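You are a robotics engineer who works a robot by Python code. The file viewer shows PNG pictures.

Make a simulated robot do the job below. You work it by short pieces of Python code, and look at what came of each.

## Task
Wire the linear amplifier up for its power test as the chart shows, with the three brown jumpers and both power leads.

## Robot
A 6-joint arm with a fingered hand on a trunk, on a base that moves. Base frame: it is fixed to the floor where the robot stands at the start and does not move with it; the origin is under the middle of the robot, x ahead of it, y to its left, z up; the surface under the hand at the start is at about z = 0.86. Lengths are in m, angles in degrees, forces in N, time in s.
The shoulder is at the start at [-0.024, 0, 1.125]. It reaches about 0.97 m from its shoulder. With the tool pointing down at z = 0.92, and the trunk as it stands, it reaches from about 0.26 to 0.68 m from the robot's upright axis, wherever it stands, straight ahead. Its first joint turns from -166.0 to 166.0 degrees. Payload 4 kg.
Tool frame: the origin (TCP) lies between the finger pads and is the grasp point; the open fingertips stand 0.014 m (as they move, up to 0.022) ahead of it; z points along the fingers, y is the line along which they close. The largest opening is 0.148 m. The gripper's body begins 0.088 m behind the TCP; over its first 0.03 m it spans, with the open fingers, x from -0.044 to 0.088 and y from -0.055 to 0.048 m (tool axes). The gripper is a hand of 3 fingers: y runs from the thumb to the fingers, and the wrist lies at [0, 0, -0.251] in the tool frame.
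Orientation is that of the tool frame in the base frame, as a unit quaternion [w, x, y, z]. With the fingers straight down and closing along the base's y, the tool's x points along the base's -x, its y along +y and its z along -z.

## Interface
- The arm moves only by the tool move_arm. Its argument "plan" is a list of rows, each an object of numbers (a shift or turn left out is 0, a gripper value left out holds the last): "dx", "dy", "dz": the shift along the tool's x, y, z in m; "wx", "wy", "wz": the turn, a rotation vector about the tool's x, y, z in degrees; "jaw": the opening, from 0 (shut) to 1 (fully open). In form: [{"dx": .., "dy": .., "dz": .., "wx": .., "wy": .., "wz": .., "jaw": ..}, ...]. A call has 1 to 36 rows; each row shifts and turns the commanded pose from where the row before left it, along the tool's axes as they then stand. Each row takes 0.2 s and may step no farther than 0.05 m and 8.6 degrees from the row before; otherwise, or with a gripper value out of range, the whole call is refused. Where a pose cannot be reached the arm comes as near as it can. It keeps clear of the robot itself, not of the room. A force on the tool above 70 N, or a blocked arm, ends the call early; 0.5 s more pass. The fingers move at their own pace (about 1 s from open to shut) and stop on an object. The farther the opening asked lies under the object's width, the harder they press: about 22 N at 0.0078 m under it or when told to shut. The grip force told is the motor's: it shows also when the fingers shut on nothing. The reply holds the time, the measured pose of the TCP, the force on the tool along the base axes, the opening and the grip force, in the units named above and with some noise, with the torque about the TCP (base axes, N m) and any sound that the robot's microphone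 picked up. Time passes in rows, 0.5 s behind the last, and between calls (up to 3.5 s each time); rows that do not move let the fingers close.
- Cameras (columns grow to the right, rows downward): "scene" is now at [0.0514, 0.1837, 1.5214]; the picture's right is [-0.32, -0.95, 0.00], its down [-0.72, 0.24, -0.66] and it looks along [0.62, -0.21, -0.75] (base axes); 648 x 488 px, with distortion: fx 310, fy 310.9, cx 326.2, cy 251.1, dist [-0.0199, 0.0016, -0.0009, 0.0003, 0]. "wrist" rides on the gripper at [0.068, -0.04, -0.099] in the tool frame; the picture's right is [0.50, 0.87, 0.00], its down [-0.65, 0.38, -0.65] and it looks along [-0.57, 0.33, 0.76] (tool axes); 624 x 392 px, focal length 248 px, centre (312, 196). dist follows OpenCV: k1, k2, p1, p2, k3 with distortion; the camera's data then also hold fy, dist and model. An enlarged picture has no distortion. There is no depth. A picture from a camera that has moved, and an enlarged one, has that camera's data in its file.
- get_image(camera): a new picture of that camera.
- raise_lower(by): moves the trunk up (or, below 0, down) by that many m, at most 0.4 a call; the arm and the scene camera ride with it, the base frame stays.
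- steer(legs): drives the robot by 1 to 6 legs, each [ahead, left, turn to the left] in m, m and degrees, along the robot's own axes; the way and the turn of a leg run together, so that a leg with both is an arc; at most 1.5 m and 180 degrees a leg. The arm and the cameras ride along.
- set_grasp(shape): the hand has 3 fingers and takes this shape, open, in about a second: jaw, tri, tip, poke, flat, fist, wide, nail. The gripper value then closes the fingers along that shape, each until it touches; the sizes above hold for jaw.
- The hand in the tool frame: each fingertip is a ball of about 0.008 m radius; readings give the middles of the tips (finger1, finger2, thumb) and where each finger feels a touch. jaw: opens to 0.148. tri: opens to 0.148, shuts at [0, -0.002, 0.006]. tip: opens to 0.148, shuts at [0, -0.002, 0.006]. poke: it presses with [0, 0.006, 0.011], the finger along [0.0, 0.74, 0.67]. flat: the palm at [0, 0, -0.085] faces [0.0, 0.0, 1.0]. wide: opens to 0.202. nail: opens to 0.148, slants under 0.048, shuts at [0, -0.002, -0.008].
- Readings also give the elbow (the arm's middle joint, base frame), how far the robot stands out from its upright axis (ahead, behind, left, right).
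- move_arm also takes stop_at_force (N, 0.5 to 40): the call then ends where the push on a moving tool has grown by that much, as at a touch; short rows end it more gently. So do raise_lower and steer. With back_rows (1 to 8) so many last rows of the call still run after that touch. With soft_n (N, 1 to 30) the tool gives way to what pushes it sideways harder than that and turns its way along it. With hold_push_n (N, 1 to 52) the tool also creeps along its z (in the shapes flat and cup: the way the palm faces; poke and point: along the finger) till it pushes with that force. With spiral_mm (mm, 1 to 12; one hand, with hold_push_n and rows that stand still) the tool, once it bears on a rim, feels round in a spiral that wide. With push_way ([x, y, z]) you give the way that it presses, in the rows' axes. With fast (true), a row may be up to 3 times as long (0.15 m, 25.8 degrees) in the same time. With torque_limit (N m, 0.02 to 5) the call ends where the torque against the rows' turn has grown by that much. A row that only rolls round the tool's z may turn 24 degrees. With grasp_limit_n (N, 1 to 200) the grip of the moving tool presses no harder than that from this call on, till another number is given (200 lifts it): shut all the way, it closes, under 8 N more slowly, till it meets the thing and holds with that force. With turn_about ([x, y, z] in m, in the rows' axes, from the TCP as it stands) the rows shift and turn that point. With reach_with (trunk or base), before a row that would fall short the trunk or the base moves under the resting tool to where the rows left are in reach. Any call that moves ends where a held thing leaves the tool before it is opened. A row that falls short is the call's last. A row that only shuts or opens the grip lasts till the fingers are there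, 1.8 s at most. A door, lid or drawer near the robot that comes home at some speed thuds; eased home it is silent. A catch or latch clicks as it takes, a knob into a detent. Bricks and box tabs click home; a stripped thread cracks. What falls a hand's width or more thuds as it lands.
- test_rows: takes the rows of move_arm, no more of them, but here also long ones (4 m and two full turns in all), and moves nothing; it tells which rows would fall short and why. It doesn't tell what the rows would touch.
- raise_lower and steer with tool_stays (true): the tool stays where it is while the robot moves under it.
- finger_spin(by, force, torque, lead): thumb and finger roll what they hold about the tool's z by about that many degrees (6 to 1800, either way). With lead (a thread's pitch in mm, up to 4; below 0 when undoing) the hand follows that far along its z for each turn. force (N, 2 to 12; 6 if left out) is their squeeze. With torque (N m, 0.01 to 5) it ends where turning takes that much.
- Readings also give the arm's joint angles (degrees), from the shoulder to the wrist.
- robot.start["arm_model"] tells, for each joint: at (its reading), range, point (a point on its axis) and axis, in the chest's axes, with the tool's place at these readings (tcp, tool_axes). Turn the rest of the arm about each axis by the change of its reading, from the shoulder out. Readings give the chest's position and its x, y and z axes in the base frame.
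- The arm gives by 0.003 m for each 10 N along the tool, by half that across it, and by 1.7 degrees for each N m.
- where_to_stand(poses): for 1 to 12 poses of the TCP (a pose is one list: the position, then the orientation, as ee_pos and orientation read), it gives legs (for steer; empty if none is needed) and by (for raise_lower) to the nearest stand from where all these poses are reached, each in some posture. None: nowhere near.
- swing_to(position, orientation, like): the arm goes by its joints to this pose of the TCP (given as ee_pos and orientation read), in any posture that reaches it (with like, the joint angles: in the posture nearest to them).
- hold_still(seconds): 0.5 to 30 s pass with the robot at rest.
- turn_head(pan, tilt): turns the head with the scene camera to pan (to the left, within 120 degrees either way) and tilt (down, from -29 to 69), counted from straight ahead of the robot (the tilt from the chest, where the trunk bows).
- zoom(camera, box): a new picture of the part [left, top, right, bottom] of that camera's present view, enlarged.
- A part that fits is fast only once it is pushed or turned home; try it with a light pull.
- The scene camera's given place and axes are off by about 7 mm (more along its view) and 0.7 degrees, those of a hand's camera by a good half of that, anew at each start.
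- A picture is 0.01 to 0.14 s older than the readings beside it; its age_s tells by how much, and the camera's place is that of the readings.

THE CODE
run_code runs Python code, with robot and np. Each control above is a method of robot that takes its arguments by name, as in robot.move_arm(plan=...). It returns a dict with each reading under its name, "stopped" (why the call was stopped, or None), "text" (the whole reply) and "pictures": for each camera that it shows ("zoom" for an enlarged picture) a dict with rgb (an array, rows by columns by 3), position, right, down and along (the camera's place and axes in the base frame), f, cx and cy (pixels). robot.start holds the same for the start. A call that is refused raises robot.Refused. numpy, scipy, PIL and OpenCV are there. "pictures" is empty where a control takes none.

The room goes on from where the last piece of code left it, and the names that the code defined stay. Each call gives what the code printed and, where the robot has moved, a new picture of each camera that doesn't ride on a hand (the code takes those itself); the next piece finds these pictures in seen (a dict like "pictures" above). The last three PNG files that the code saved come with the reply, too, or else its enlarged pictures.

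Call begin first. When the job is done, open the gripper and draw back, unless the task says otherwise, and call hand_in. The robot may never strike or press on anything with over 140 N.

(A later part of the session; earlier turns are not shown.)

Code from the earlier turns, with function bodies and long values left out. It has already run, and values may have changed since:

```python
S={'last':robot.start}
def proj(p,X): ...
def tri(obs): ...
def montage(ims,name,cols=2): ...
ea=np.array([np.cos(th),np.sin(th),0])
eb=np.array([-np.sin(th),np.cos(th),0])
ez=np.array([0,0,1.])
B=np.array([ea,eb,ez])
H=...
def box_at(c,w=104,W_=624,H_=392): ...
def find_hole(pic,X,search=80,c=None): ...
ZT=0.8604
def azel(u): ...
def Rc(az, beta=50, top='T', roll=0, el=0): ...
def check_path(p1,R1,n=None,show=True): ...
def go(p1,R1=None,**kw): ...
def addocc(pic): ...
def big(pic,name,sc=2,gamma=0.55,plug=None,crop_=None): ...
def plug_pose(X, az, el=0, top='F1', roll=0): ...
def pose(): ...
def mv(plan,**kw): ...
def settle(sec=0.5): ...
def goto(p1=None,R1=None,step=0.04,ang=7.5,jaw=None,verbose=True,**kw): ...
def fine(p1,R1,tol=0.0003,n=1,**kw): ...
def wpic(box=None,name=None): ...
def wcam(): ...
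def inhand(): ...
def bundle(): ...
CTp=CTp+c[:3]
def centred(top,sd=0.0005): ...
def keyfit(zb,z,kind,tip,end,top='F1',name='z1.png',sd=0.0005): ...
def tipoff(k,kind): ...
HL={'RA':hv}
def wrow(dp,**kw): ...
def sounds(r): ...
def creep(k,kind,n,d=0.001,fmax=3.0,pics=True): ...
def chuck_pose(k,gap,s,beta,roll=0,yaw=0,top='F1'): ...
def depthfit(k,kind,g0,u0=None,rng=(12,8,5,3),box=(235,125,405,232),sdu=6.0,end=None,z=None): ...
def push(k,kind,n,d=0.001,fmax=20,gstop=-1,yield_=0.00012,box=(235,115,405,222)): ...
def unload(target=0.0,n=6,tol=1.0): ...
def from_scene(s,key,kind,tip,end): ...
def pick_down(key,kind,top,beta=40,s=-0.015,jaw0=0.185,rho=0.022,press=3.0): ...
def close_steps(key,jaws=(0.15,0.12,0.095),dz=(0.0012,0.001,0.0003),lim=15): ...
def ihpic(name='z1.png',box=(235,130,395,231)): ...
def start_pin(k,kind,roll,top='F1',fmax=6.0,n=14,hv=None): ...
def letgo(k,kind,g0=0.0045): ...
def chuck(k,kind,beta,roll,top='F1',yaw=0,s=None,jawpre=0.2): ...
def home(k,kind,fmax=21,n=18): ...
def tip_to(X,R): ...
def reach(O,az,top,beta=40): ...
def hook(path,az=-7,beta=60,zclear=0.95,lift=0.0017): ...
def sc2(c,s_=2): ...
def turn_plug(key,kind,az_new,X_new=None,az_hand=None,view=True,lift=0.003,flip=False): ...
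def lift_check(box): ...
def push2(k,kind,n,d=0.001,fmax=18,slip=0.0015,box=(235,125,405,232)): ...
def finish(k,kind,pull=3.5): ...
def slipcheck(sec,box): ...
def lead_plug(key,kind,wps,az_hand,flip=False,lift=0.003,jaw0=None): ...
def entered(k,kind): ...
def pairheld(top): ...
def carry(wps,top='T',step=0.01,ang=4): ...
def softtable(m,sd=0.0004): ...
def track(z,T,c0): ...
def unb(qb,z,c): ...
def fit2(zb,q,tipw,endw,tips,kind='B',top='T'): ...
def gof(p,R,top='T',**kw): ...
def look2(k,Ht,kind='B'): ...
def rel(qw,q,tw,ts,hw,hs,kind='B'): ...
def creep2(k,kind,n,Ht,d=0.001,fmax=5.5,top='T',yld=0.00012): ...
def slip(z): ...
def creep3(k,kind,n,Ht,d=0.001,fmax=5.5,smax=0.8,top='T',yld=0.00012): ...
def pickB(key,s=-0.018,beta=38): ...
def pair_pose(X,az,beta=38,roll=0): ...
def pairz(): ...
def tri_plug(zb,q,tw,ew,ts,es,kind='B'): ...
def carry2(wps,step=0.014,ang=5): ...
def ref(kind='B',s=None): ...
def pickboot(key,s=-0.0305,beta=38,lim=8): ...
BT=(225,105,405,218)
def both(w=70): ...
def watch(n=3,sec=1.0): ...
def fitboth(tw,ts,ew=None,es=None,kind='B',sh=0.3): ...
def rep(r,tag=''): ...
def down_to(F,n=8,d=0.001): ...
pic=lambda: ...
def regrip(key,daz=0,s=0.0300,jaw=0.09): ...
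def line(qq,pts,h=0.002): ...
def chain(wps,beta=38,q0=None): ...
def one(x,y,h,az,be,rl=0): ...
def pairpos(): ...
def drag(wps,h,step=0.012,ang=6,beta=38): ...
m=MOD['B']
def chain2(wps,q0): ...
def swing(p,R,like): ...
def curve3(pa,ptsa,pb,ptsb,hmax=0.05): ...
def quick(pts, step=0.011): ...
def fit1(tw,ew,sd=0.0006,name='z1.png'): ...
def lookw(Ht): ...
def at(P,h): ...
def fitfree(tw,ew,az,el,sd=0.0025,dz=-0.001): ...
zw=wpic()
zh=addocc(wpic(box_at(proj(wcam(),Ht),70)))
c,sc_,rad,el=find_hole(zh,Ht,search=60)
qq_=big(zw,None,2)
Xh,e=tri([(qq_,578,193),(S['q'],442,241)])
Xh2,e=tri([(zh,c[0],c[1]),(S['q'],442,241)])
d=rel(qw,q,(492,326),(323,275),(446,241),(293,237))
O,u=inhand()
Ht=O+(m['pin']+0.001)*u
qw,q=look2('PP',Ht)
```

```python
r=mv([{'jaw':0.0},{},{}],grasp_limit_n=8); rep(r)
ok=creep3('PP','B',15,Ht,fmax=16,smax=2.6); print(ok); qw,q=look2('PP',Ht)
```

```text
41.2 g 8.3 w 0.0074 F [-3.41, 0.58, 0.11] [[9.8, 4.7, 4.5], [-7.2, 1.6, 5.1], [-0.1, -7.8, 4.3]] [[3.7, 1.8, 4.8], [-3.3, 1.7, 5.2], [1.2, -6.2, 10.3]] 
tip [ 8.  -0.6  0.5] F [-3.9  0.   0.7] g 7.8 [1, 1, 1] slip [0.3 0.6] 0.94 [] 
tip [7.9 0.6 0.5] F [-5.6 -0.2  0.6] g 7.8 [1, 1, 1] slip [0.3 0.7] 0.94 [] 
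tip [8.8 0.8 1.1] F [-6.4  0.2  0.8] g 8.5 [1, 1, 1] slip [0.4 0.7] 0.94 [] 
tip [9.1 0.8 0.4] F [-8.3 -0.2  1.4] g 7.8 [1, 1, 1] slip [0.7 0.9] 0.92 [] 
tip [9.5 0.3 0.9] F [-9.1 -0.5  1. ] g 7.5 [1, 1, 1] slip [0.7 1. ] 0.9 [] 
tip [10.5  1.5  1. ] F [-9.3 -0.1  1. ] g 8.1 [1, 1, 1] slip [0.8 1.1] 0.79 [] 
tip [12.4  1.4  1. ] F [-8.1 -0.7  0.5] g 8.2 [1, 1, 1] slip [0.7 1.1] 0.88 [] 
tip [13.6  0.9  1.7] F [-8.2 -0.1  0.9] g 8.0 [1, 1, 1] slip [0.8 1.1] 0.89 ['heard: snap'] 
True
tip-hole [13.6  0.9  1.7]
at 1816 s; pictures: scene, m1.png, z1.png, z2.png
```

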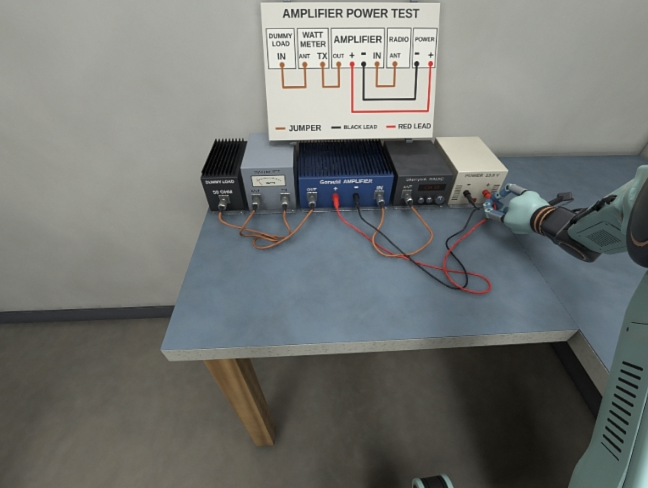

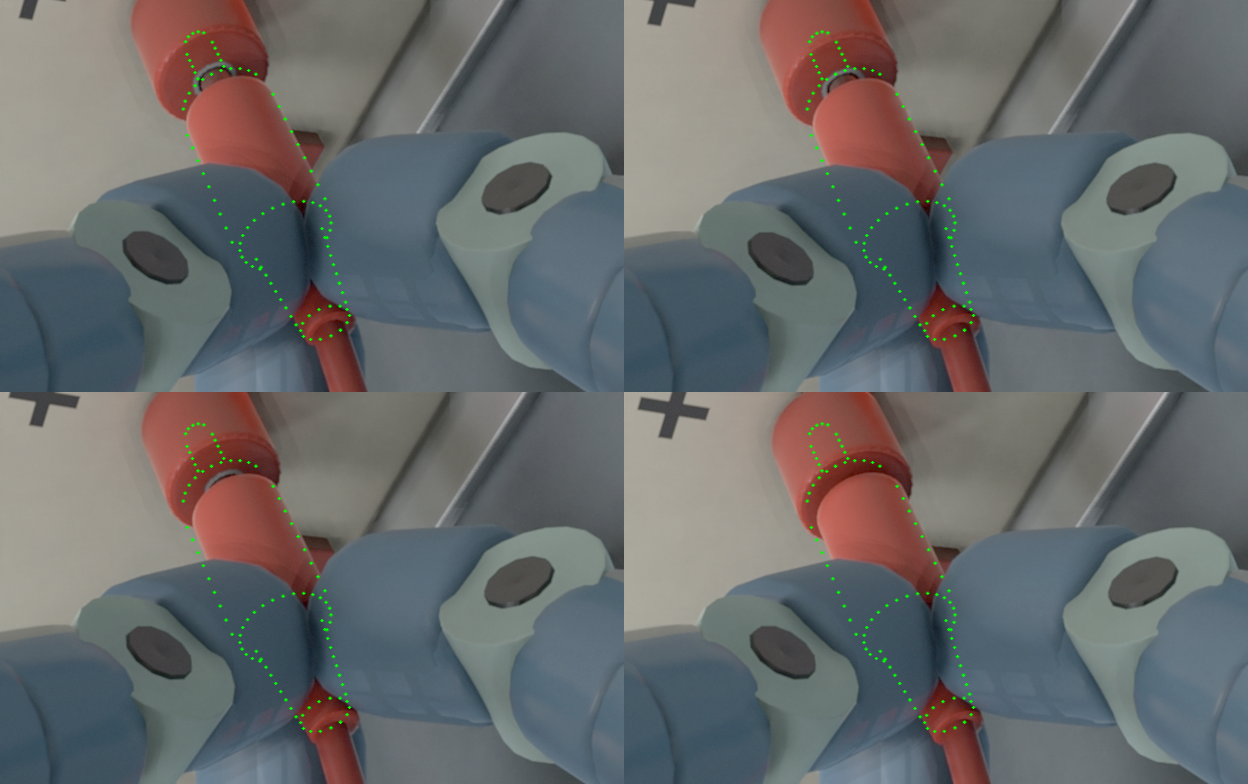

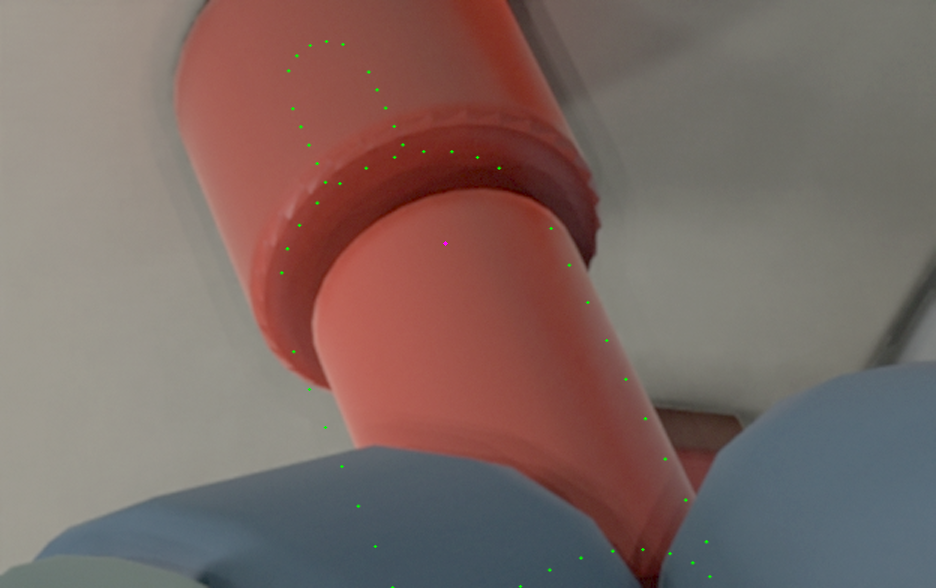

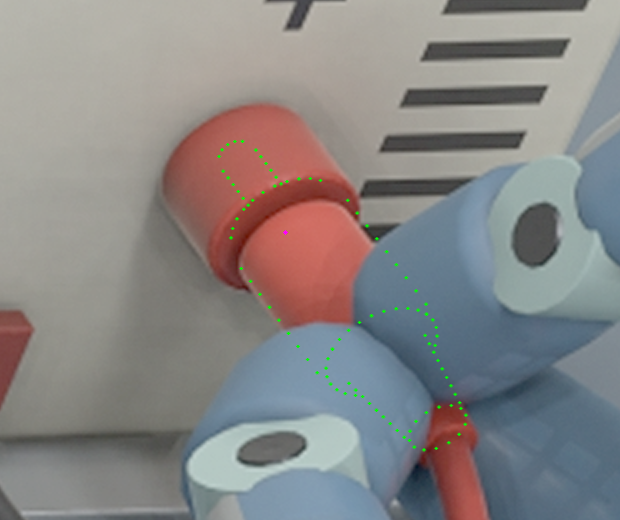

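```python
HL['PP']=H['PP']; finish('PP','B',pull=3.0)
r=go(pose()[0]-0.03*ea+0.07*ez,step=0.015); print(r['joint angles'])
zw=wpic(); big(zw,'z2.png',2);
```

```text
seat F [-7.7817 -0.1565  0.7   ]
unload F [-0.4  0.1  0.4] front [-1.4  0.1  1.1]
unload F [ 2.3 -0.2  0.6] front [-2.1  0.8 -0.3]
unload F [ 0.8 -0.3  0.9] front [-2.1  0.3  0.7]
final gap -0.0 [-11.9   5.2] 0.48
[43.5, 18.9, 0.0, 100.6, -74.3, -45.1, -111.6]
at 1830 s; pictures: scene, z1.png, z2.png
```

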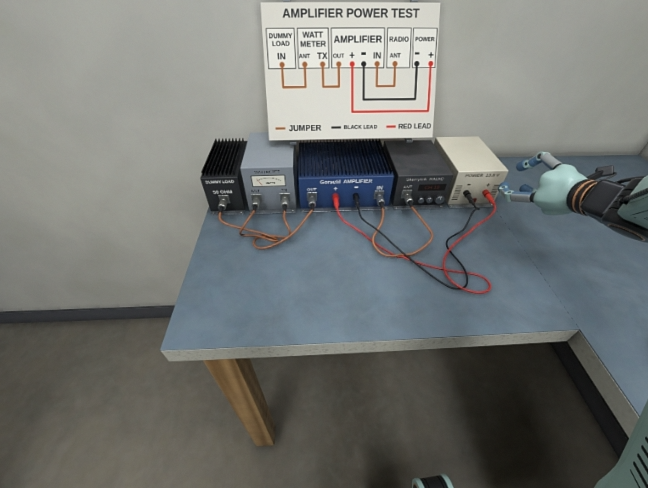

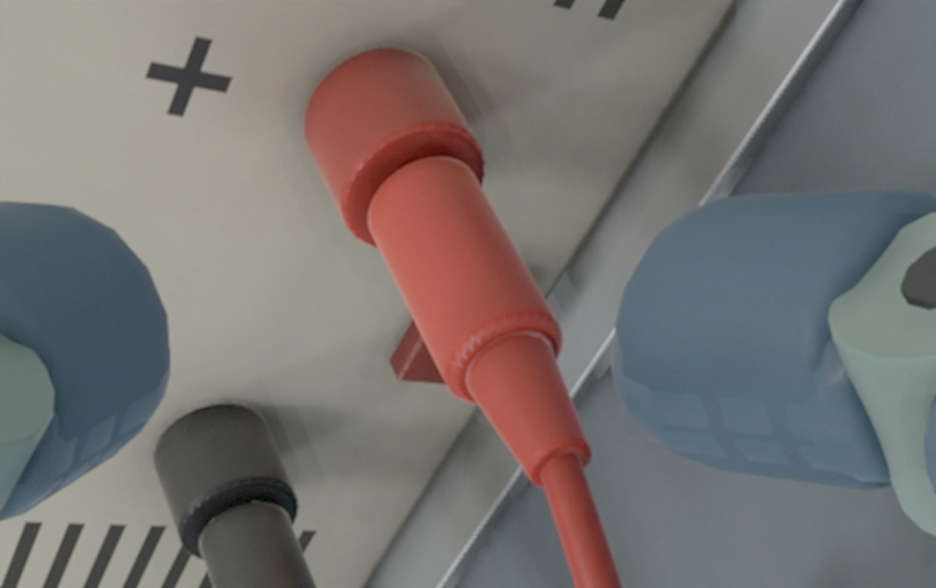

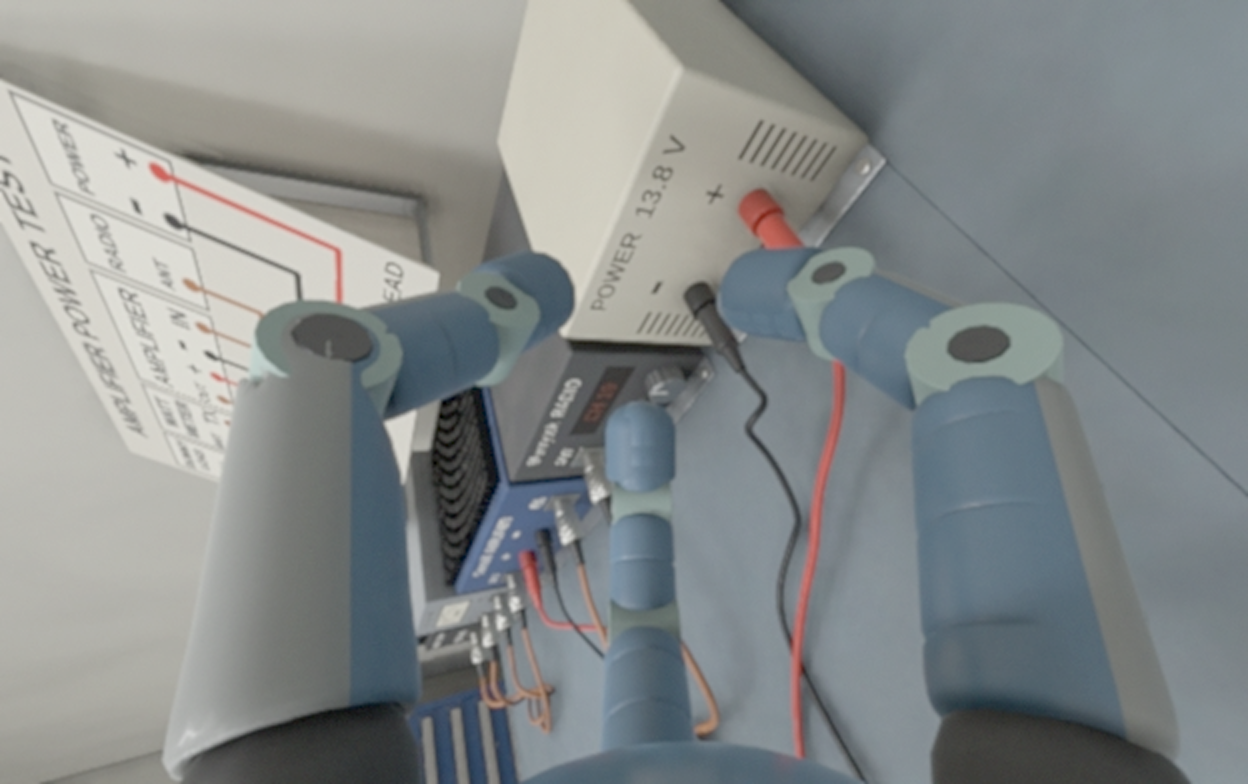

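```python
def topview(X,az=10,be=55,h=0.155,back=0.02,side=0.03,jaw=0.3):
    R=Rc(az,be,'T'); C=X-back*ea-side*eb; p=C-R@CTp; p[2]=ZT+h; return p,R
def shot(k,w=75,sc=1):
    z=wpic(box_at(proj(wcam(),H[k]-0.008*ea),w)); return big(z,None,sc)['drawn']
Xm=0.5*(H['PP']+H['PM']); p,R=topview(Xm,az=0); print(p,B@(p-Xm),check_path(p,R))
r=go(pose()[0]+[0,0,0.03],step=0.015); r=go(p,R,step=0.015,ang=5); r=settle(); print(r['joint angles'])
montage([shot('PM'),shot('PP')],'m1.png'); big(wpic(),'z2.png',2);
```

```text
path ok min [  30.   19.   58. -153.  -53.  -94.    0.] max [ 40.  29.  93. -93. -37. -38.   0.] end [  30.   29.   58. -153.  -53.  -38.    0.]
[ 0.6601 -0.2763  1.0154] [-0.0053  0.0342  0.1127] True
[29.7, 29.2, 0.0, 57.6, -153.2, -53.3, -37.9]
at 1833 s; pictures: scene, m1.png, z2.png
```

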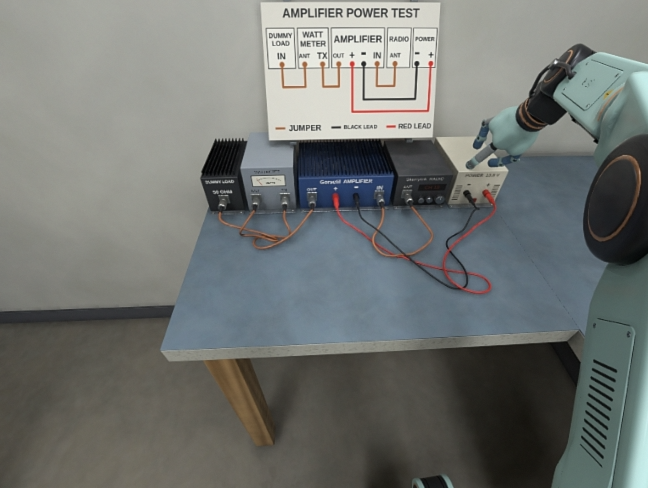

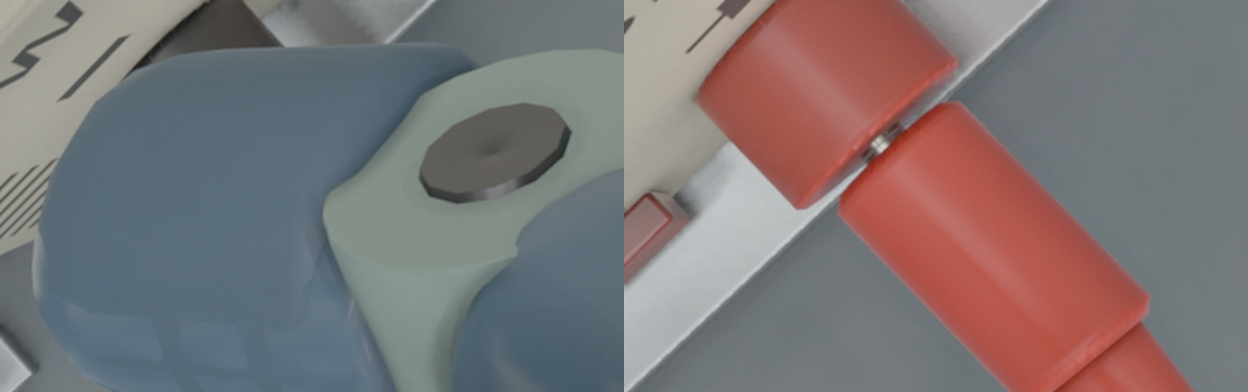

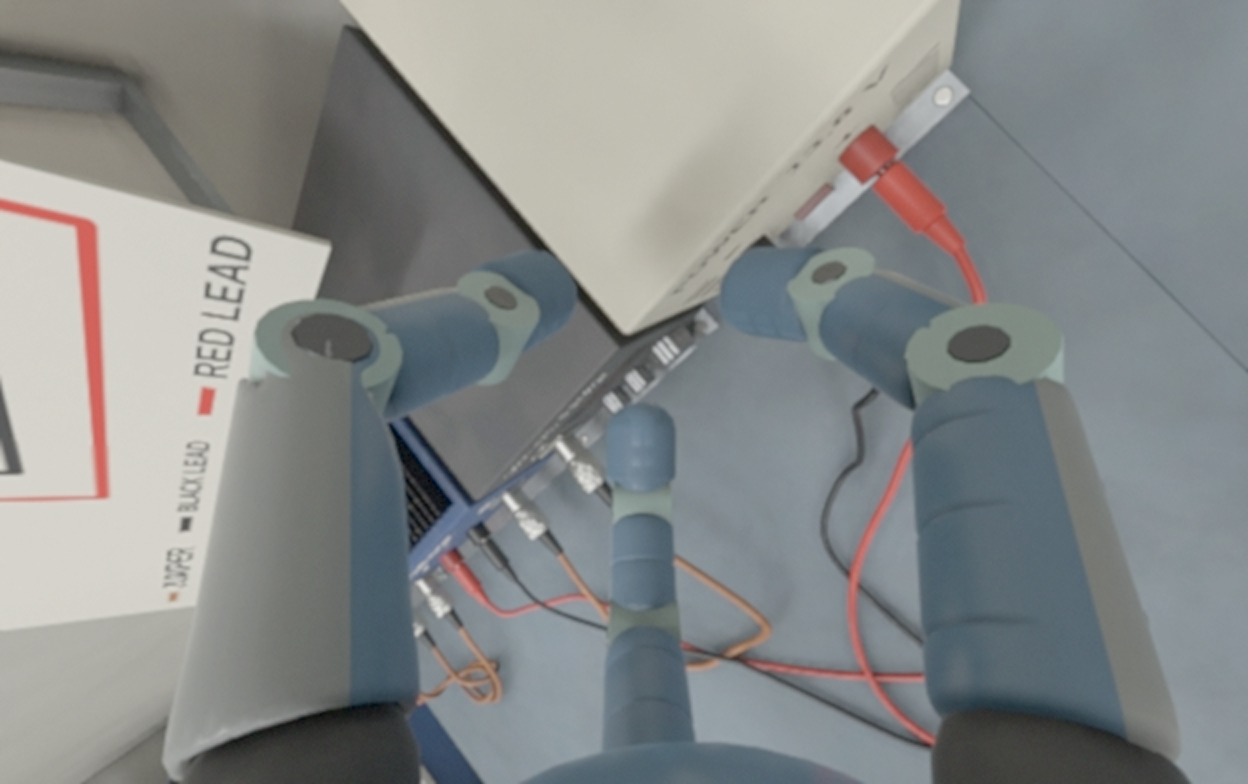

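```python
ims=[]
for k,az in (('PM',10),('AM',30),('AP',32)):
    p,R=topview(H[k],az=az,be=52,h=0.165,side=0.005,back=0.008); print(k,np.round(B@(p-H[k]),3)); r=go(p,R,step=0.025,ang=5); r=settle(); print(r['joint angles']); ims.append(shot(k,80))
montage(ims,'m1.png'); big(wpic(),'z2.png',2);
```

```text
PM [0.    0.062 0.123]
[27.2, 27.3, 0.0, 60.0, -146.5, -53.4, -48.1]
AM [-0.023  0.061  0.123]
[1.2, 21.6, 0.0, 68.0, -153.9, -47.6, -43.7]
AP [-0.025  0.061  0.123]
[-3.9, 23.3, 0.0, 65.0, -157.6, -47.5, -39.0]
at 1840 s; pictures: scene, m1.png, z2.png
```

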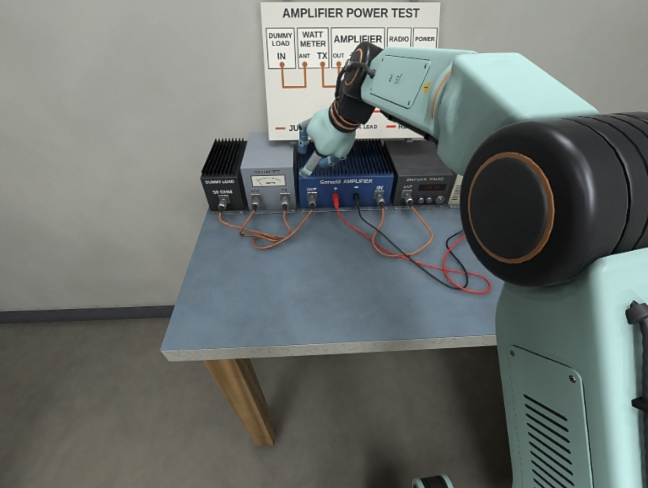

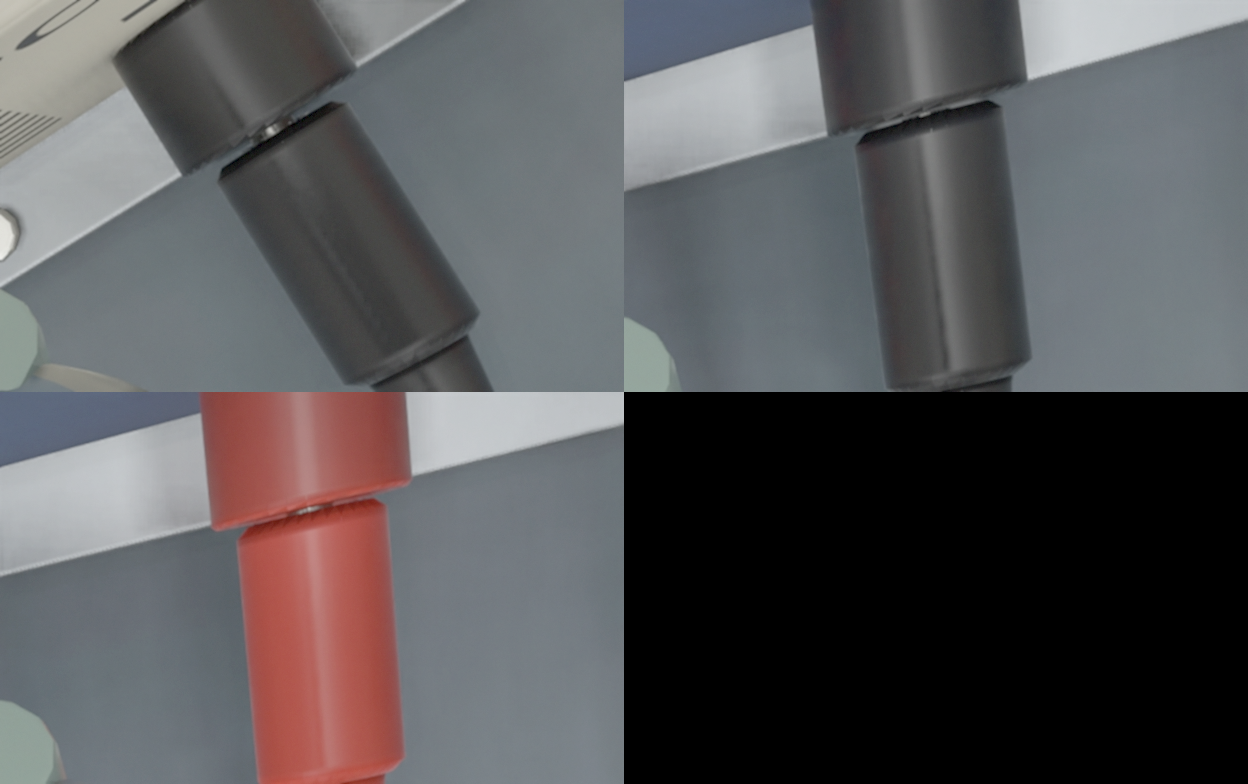

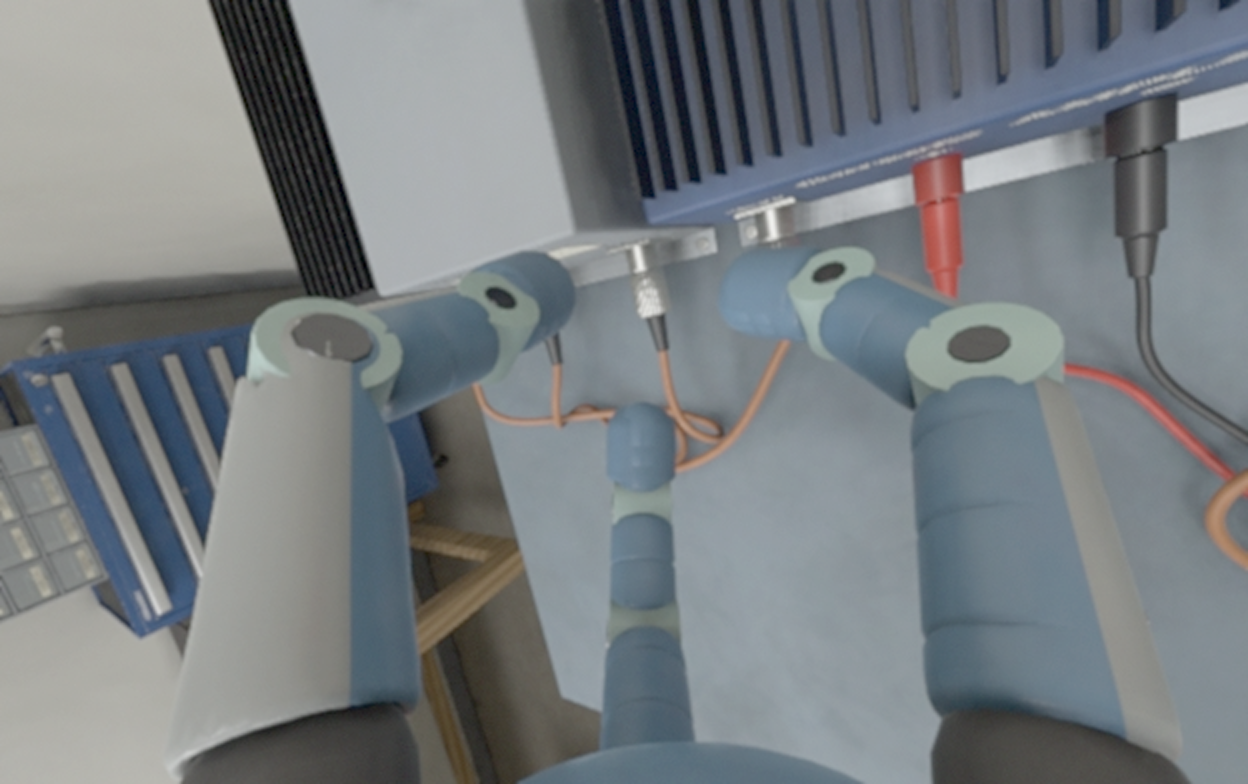

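```python
print({k:np.round(v,4).tolist() for k,v in H.items()})
ims=[]
for k,az in (('AO',40),('WT',46),('WA',52),('DL',58)):
    p,R=topview(H[k],az=az,be=50,h=0.175,side=0.0,back=0.012); print(k,np.round(B@(p-H[k]),3))
    if not check_path(p,R,show=False): continue
    r=go(p,R,step=0.025,ang=5); r=settle(); print(r['joint angles']); ims.append(shot(k,100))
montage(ims,'m1.png'); big(wpic(),'z2.png',2);
```

```text
{'DL': [0.742, 0.3335, 0.9027], 'WA': [0.7319, 0.2532, 0.9027], 'WT': [0.7229, 0.1819, 0.9027], 'AO': [0.7145, 0.1145, 0.9027], 'AP': [0.707, 0.055, 0.9027], 'AM': [0.7005, 0.0034, 0.9027], 'AI': [0.6931, -0.0561, 0.9027], 'RA': [0.6841, -0.1275, 0.9027], 'PM': [0.6643, -0.2851, 0.9027], 'PP': [0.6579, -0.3367, 0.9027]}
AO [-0.036  0.065  0.133]
[-8.6, 25.0, 0.0, 61.3, -155.8, -49.1, -42.7]
WT [-0.043  0.062  0.133]
[-13.8, 30.0, 0.0, 53.0, -157.2, -52.7, -42.1]
WA [-0.049  0.059  0.133]
[-18.9, 38.6, 0.0, 37.5, -159.6, -59.9, -39.8]
DL [-0.055  0.055  0.133]
PATH BAD min [ -24.   44.   12. -162.  -71.  -38.    0.] max [ -21.   52.   28. -161.  -64.  -36.   10.] end [ -24.   52.   12. -162.  -69.  -36.   10.]
at 1844 s; pictures: scene, m1.png, z2.png
```

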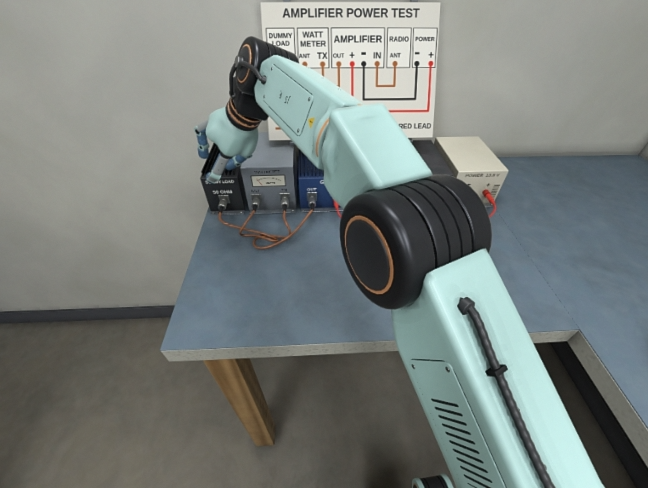

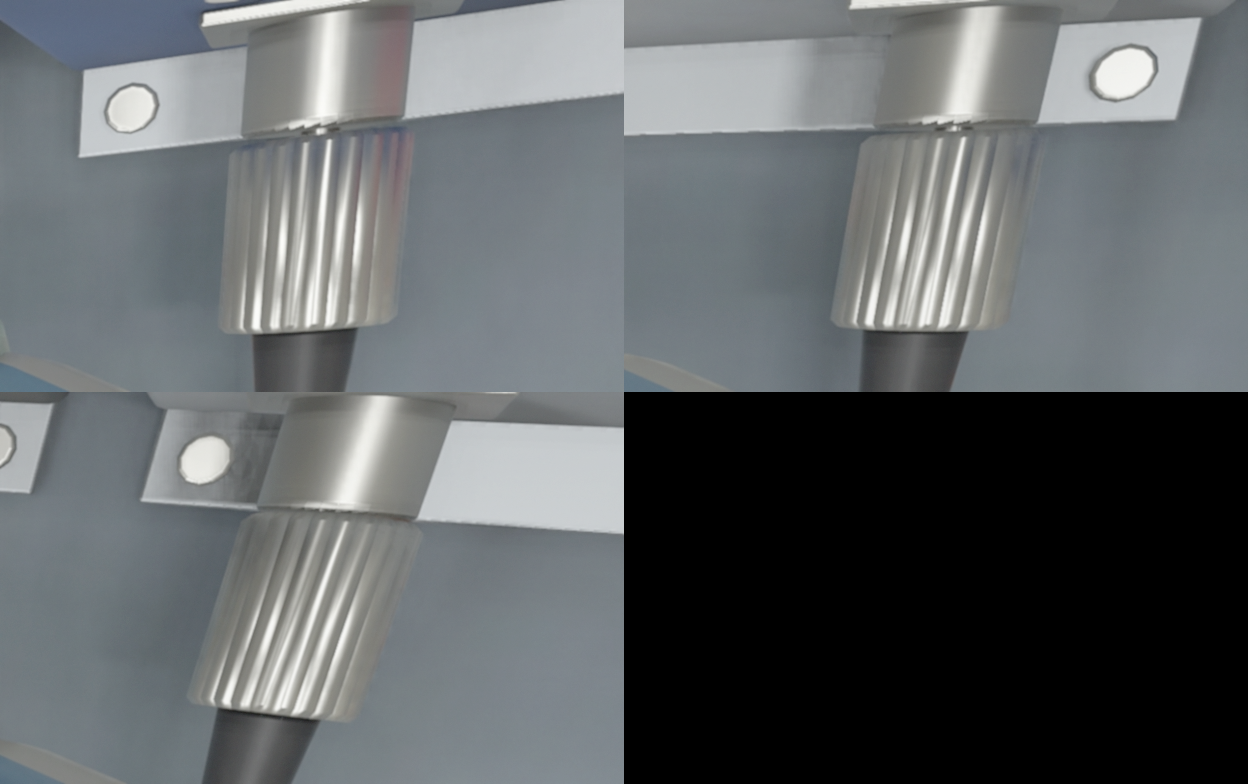

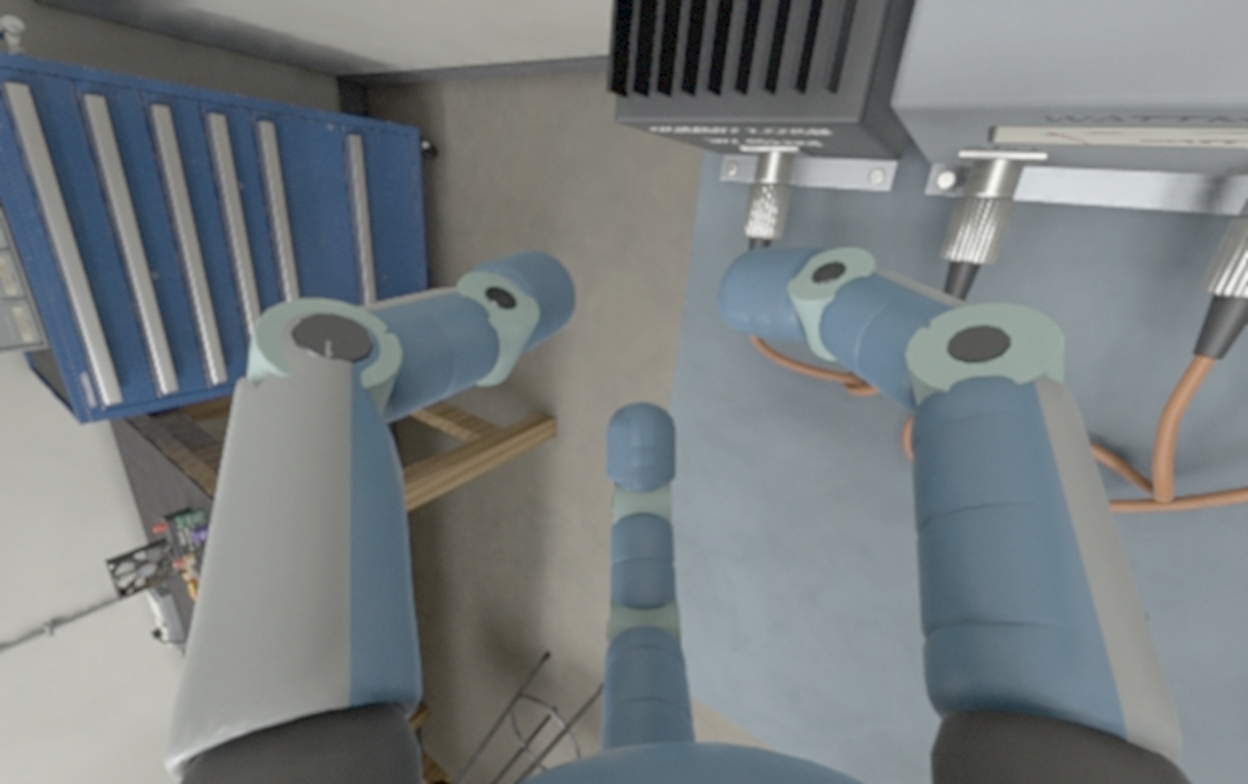

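```python
ims=[shot('DL',75)]
for k,az in (('AP',34),('AI',26),('RA',20)):
    p,R=topview(H[k],az=az,be=51,h=0.175,side=0.0,back=0.012)
    r=go(p,R,step=0.03,ang=5); r=settle(); print(k,r['joint angles'])
    if k!='AP': ims.append(shot(k,100))
montage(ims,'m1.png')
```

```text
AP [-3.8, 22.3, 0.0, 65.6, -155.2, -47.7, -42.1]
AI [6.1, 19.7, 0.0, 70.0, -151.7, -47.1, -45.2]
RA [12.7, 19.9, 0.0, 69.8, -149.8, -47.7, -46.1]
at 1850 s; pictures: scene, m1.png
```

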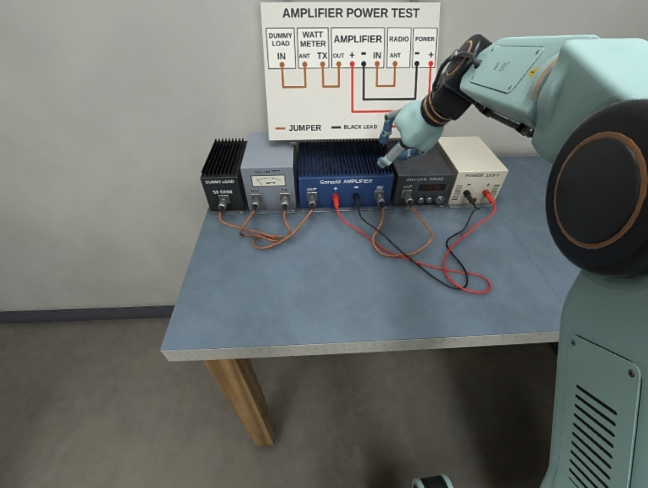

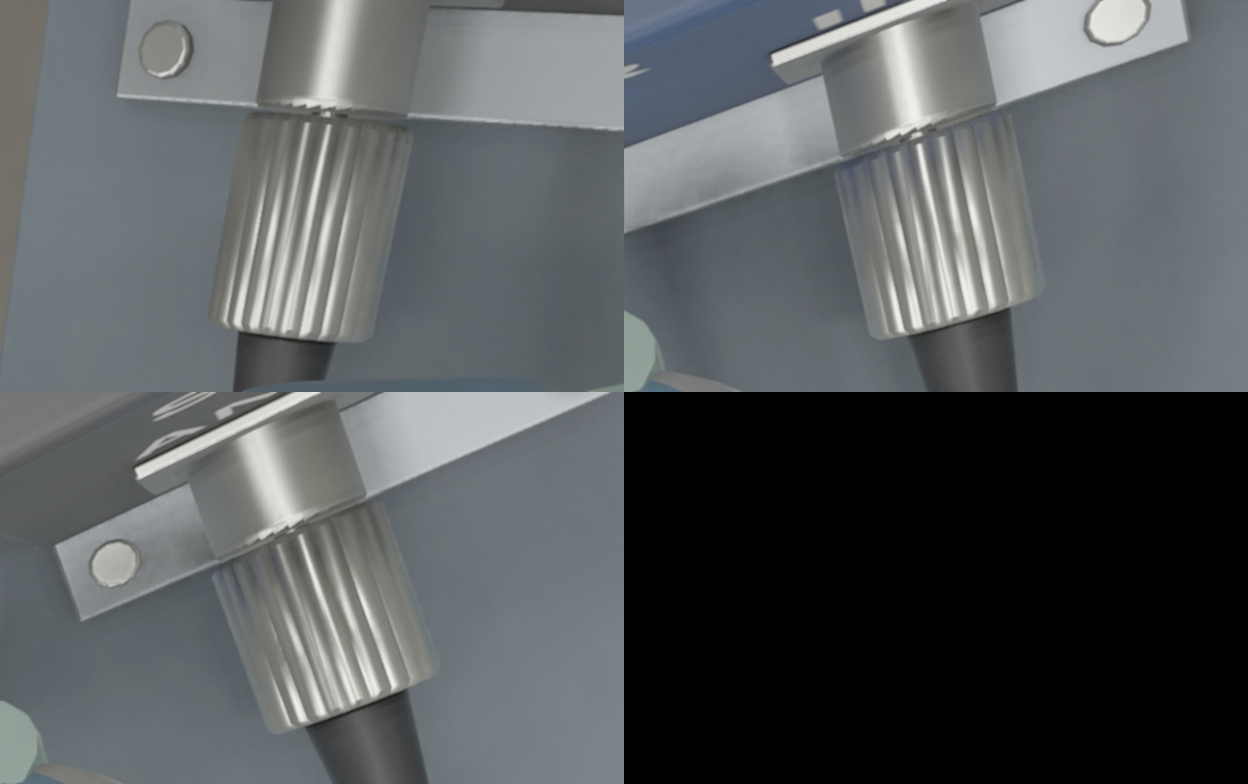

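```python
print(np.round(B@(Ht-H['PP'])*1000,1))
def around(Hh,gap,roll):
    p,R=plug_pose(Hh-(gap+0.001)*ea,-7.2,roll=roll,top='T')
    go(p-0.03*ea+0.12*ez,Rc(0,35,'T',roll),step=0.03,ang=5,jaw=0.28)
    go(p-0.02*ea+0.05*ez,R,step=0.02,ang=5); go(p-0.008*ea+0.018*ez,R,step=0.008,jaw=0.2)
    r=fine(p,R,step=0.003,stop_at_force=3); rep(r)
    z=wpic(list(BT)); return big(z,'z1.png',2,plug=('B',Hh-gap*ea,ea))
HPP=Ht.copy(); around(HPP,0.0016,8);
```

```text
[ 0.1 -0.4  0.5]
 32.5 g 0.0 w 0.028 F [-0.09, 0.14, 0.2] [[19.7, 11.1, 5.7], [-19.2, 10.7, 6.3], [0.0, -22.6, 6.0]] []
at 1858 s; pictures: scene, z1.png
```

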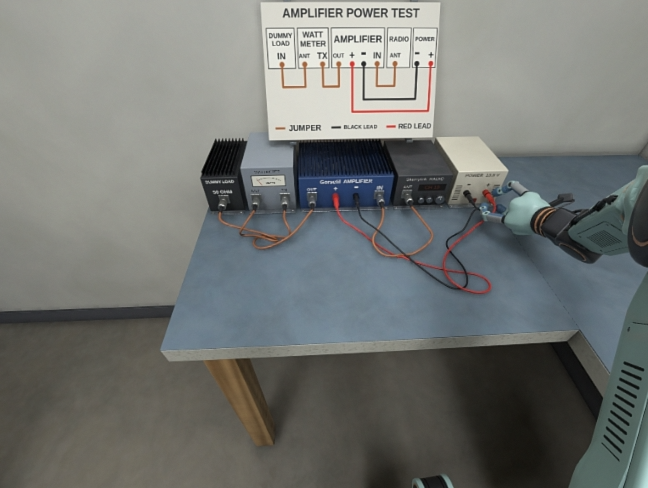

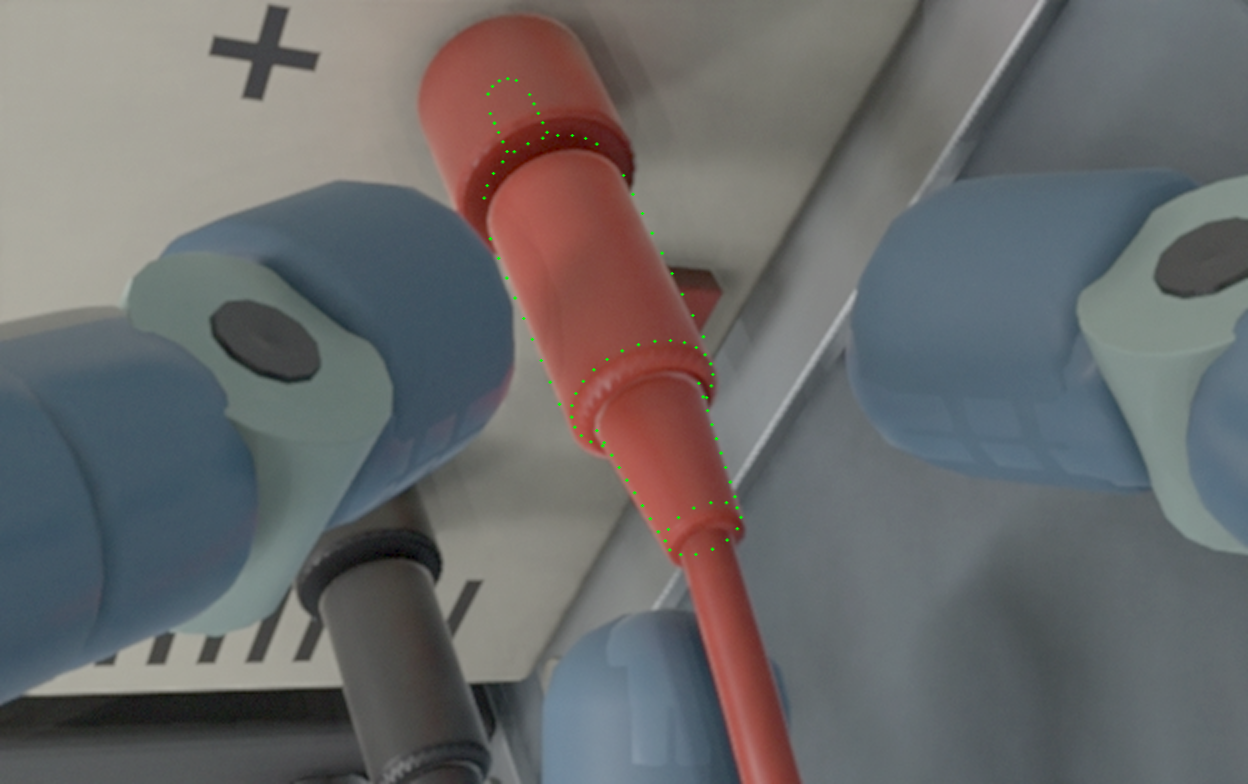

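```python
def seat(k,Hh,fmax=14.5):
    S['k']=k
    r=mv([wrow(-0.0006*ez,jaw=0.1),{}]); r=mv([{'jaw':0.0},{},{},{}],grasp_limit_n=6); r=settle(); rep(r)
    r=mv([{'jaw':0.0},{}],grasp_limit_n=9); ref(s=0.0375)
    creep3(k,'B',12,Hh,fmax=fmax,smax=2.6)
seat('PP',HPP)
```

```text
37.7 g 4.1 w 0.0048 F [-0.44, 0.07, 0.15] [[8.9, 5.2, 6.2], [-8.8, 4.2, 5.7], [0.4, -10.0, 4.7]] [[2.8, 3.1, 5.9], [-3.1, 2.1, 4.1], [0.8, -5.2, 8.6]] 
tip [12.4 -0.3 -1. ] F [-1.9  0.2  0.1] g 7.9 [1, 1, 1] slip [0.1 0.2] 0.98 [] 
tip [11.6 -0.8 -0.8] F [-2.5  0.3  0.8] g 9.4 [1, 1, 1] slip [0.1 0.3] 0.98 [] 
tip [12.2 -1.3  1.2] F [-4.2  0.3  0.5] g 8.7 [1, 1, 1] slip [0.3 0.4] 0.99 [] 
tip [12.4 -1.8 -0.1] F [-6.4  0.3  1.3] g 9.1 [1, 1, 1] slip [0.6 0.6] 0.98 [] 
tip [12.7 -0.6  0.5] F [-7.   0.1  0.6] g 8.9 [1, 1, 1] slip [0.7 0.7] 0.98 [] 
tip [13.4 -1.1  0.8] F [-7.7 -0.1  0.3] g 8.9 [1, 1, 1] slip [0.8 0.7] 0.98 [] 
tip [13.6 -1.4  0.7] F [-9.1 -0.2  0.9] g 8.9 [1, 1, 1] slip [0.9 0.9] 0.97 [] 
tip [14.7 -1.   0.4] F [-11.3   0.1   0.3] g 8.7 [1, 1, 1] slip [1.2 1.1] 0.95 [] 
tip [15.  -0.7  0.2] F [-11.9   0.4   1. ] g 9.1 [1, 1, 1] slip [1.3 1.2] 0.95 [] 
tip [15.5 -1.   0.5] F [-14.2   0.2   0.7] g 9.0 [1, 1, 1] slip [1.8 1.5] 0.91 [] 
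tip [16.1 -0.5  0.9] F [-16.6   0.2   1.5] g 9.1 [1, 1, 1] slip [2.  1.6] 0.87 []
at 1873 s; pictures: scene, m1.png
```

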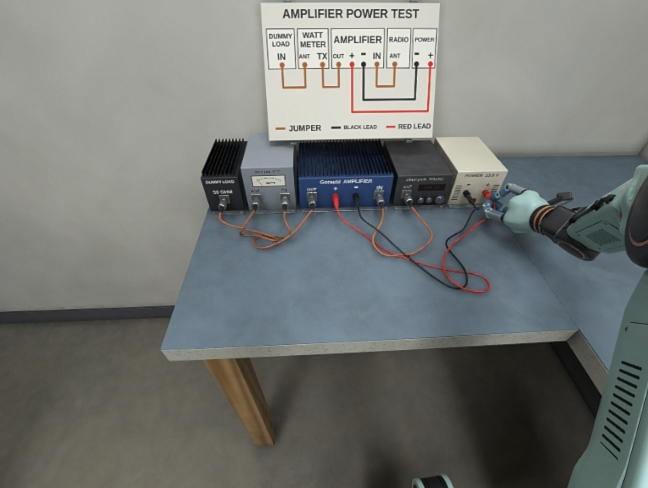

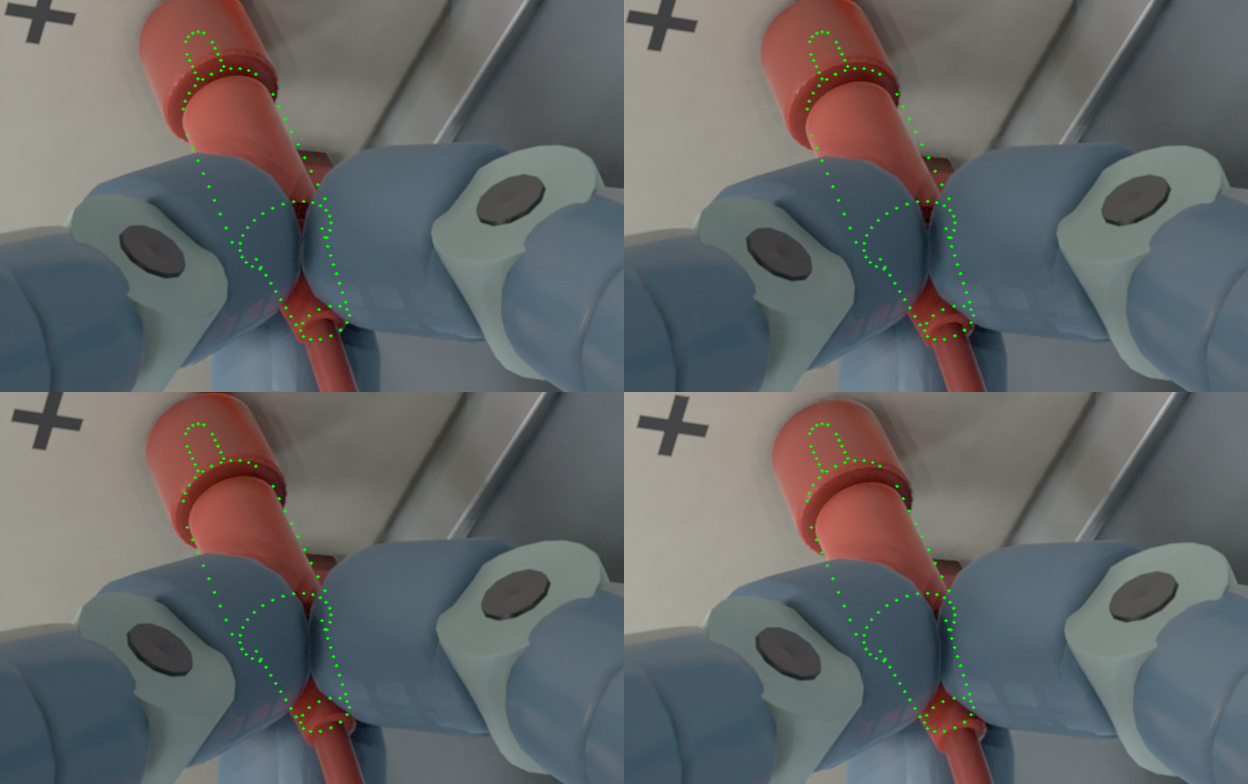

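```python
unload(0)
r=mv([{'jaw':0.17},{'jaw':0.22},{}])
r=goto(pose()[0]-0.012*ea+0.02*ez,step=0.004,jaw=0.28,verbose=False); r=go(pose()[0]-0.03*ea+0.10*ez,step=0.015)
ims=[]
for k,az in (('PP',6),('PM',10)):
    p,R=topview(H[k],az=az,be=52,h=0.165,side=0.005,back=0.008); r=go(p,R,step=0.02,ang=5); r=settle(); ims.append(shot(k,80))
montage(ims,'m1.png')
```

```text
unload F [-0.  -0.1  0.2] front [-0.8 -0.4 -0. ]
at 1885 s; pictures: scene, m1.png
```

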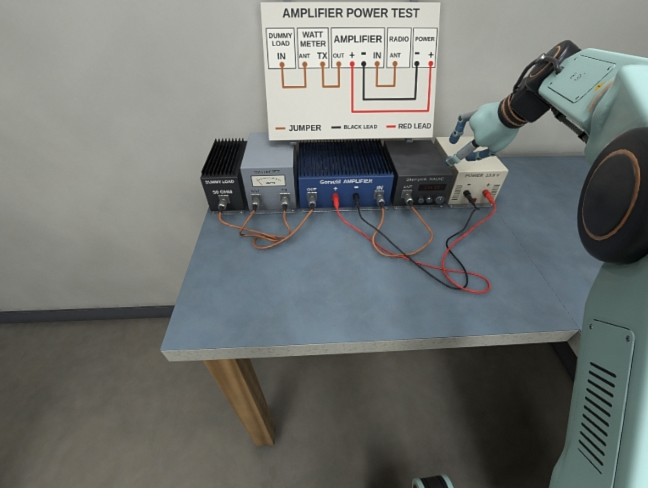

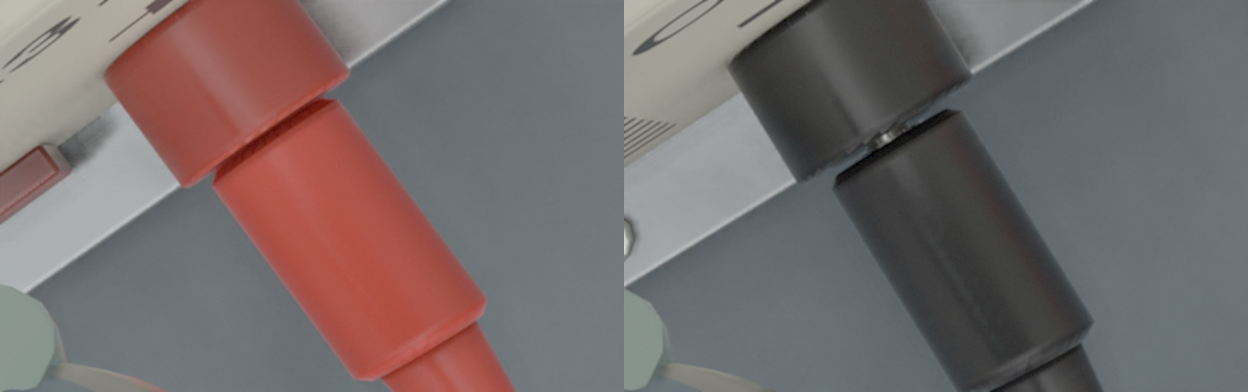

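```python
HPM=H['PM']+(HPP-H['PP'])-0.001*ea
p,R=plug_pose(HPM-0.0021*ea,-7.2,roll=-6,top='T')
go(p-0.04*ea+0.12*ez,Rc(0,35,'T',-6),step=0.03,ang=5,jaw=0.2)
go(p-0.02*ea+0.05*ez,R,step=0.02,ang=5); go(p-0.008*ea+0.02*ez,R,step=0.008,jaw=0.17); r=settle()
g,O,u,e,z=depthfit('PM','B',0.001,box=box_at(proj(wcam(),H['PM']-0.018*ea),170)); print(g,np.round(B@(O-H['PM'])*1000,1),azel(u),e)
big(z,'z1.png',2,plug=('B',HPM-0.0011*ea,ea)); big(wpic(),'z2.png',2);
```

```text
0.0008975149588857552 [-1.6  0.3 -1.1] [-6.7572 -0.9223] 0.40925039988111295
at 1890 s; pictures: scene, z1.png, z2.png
```

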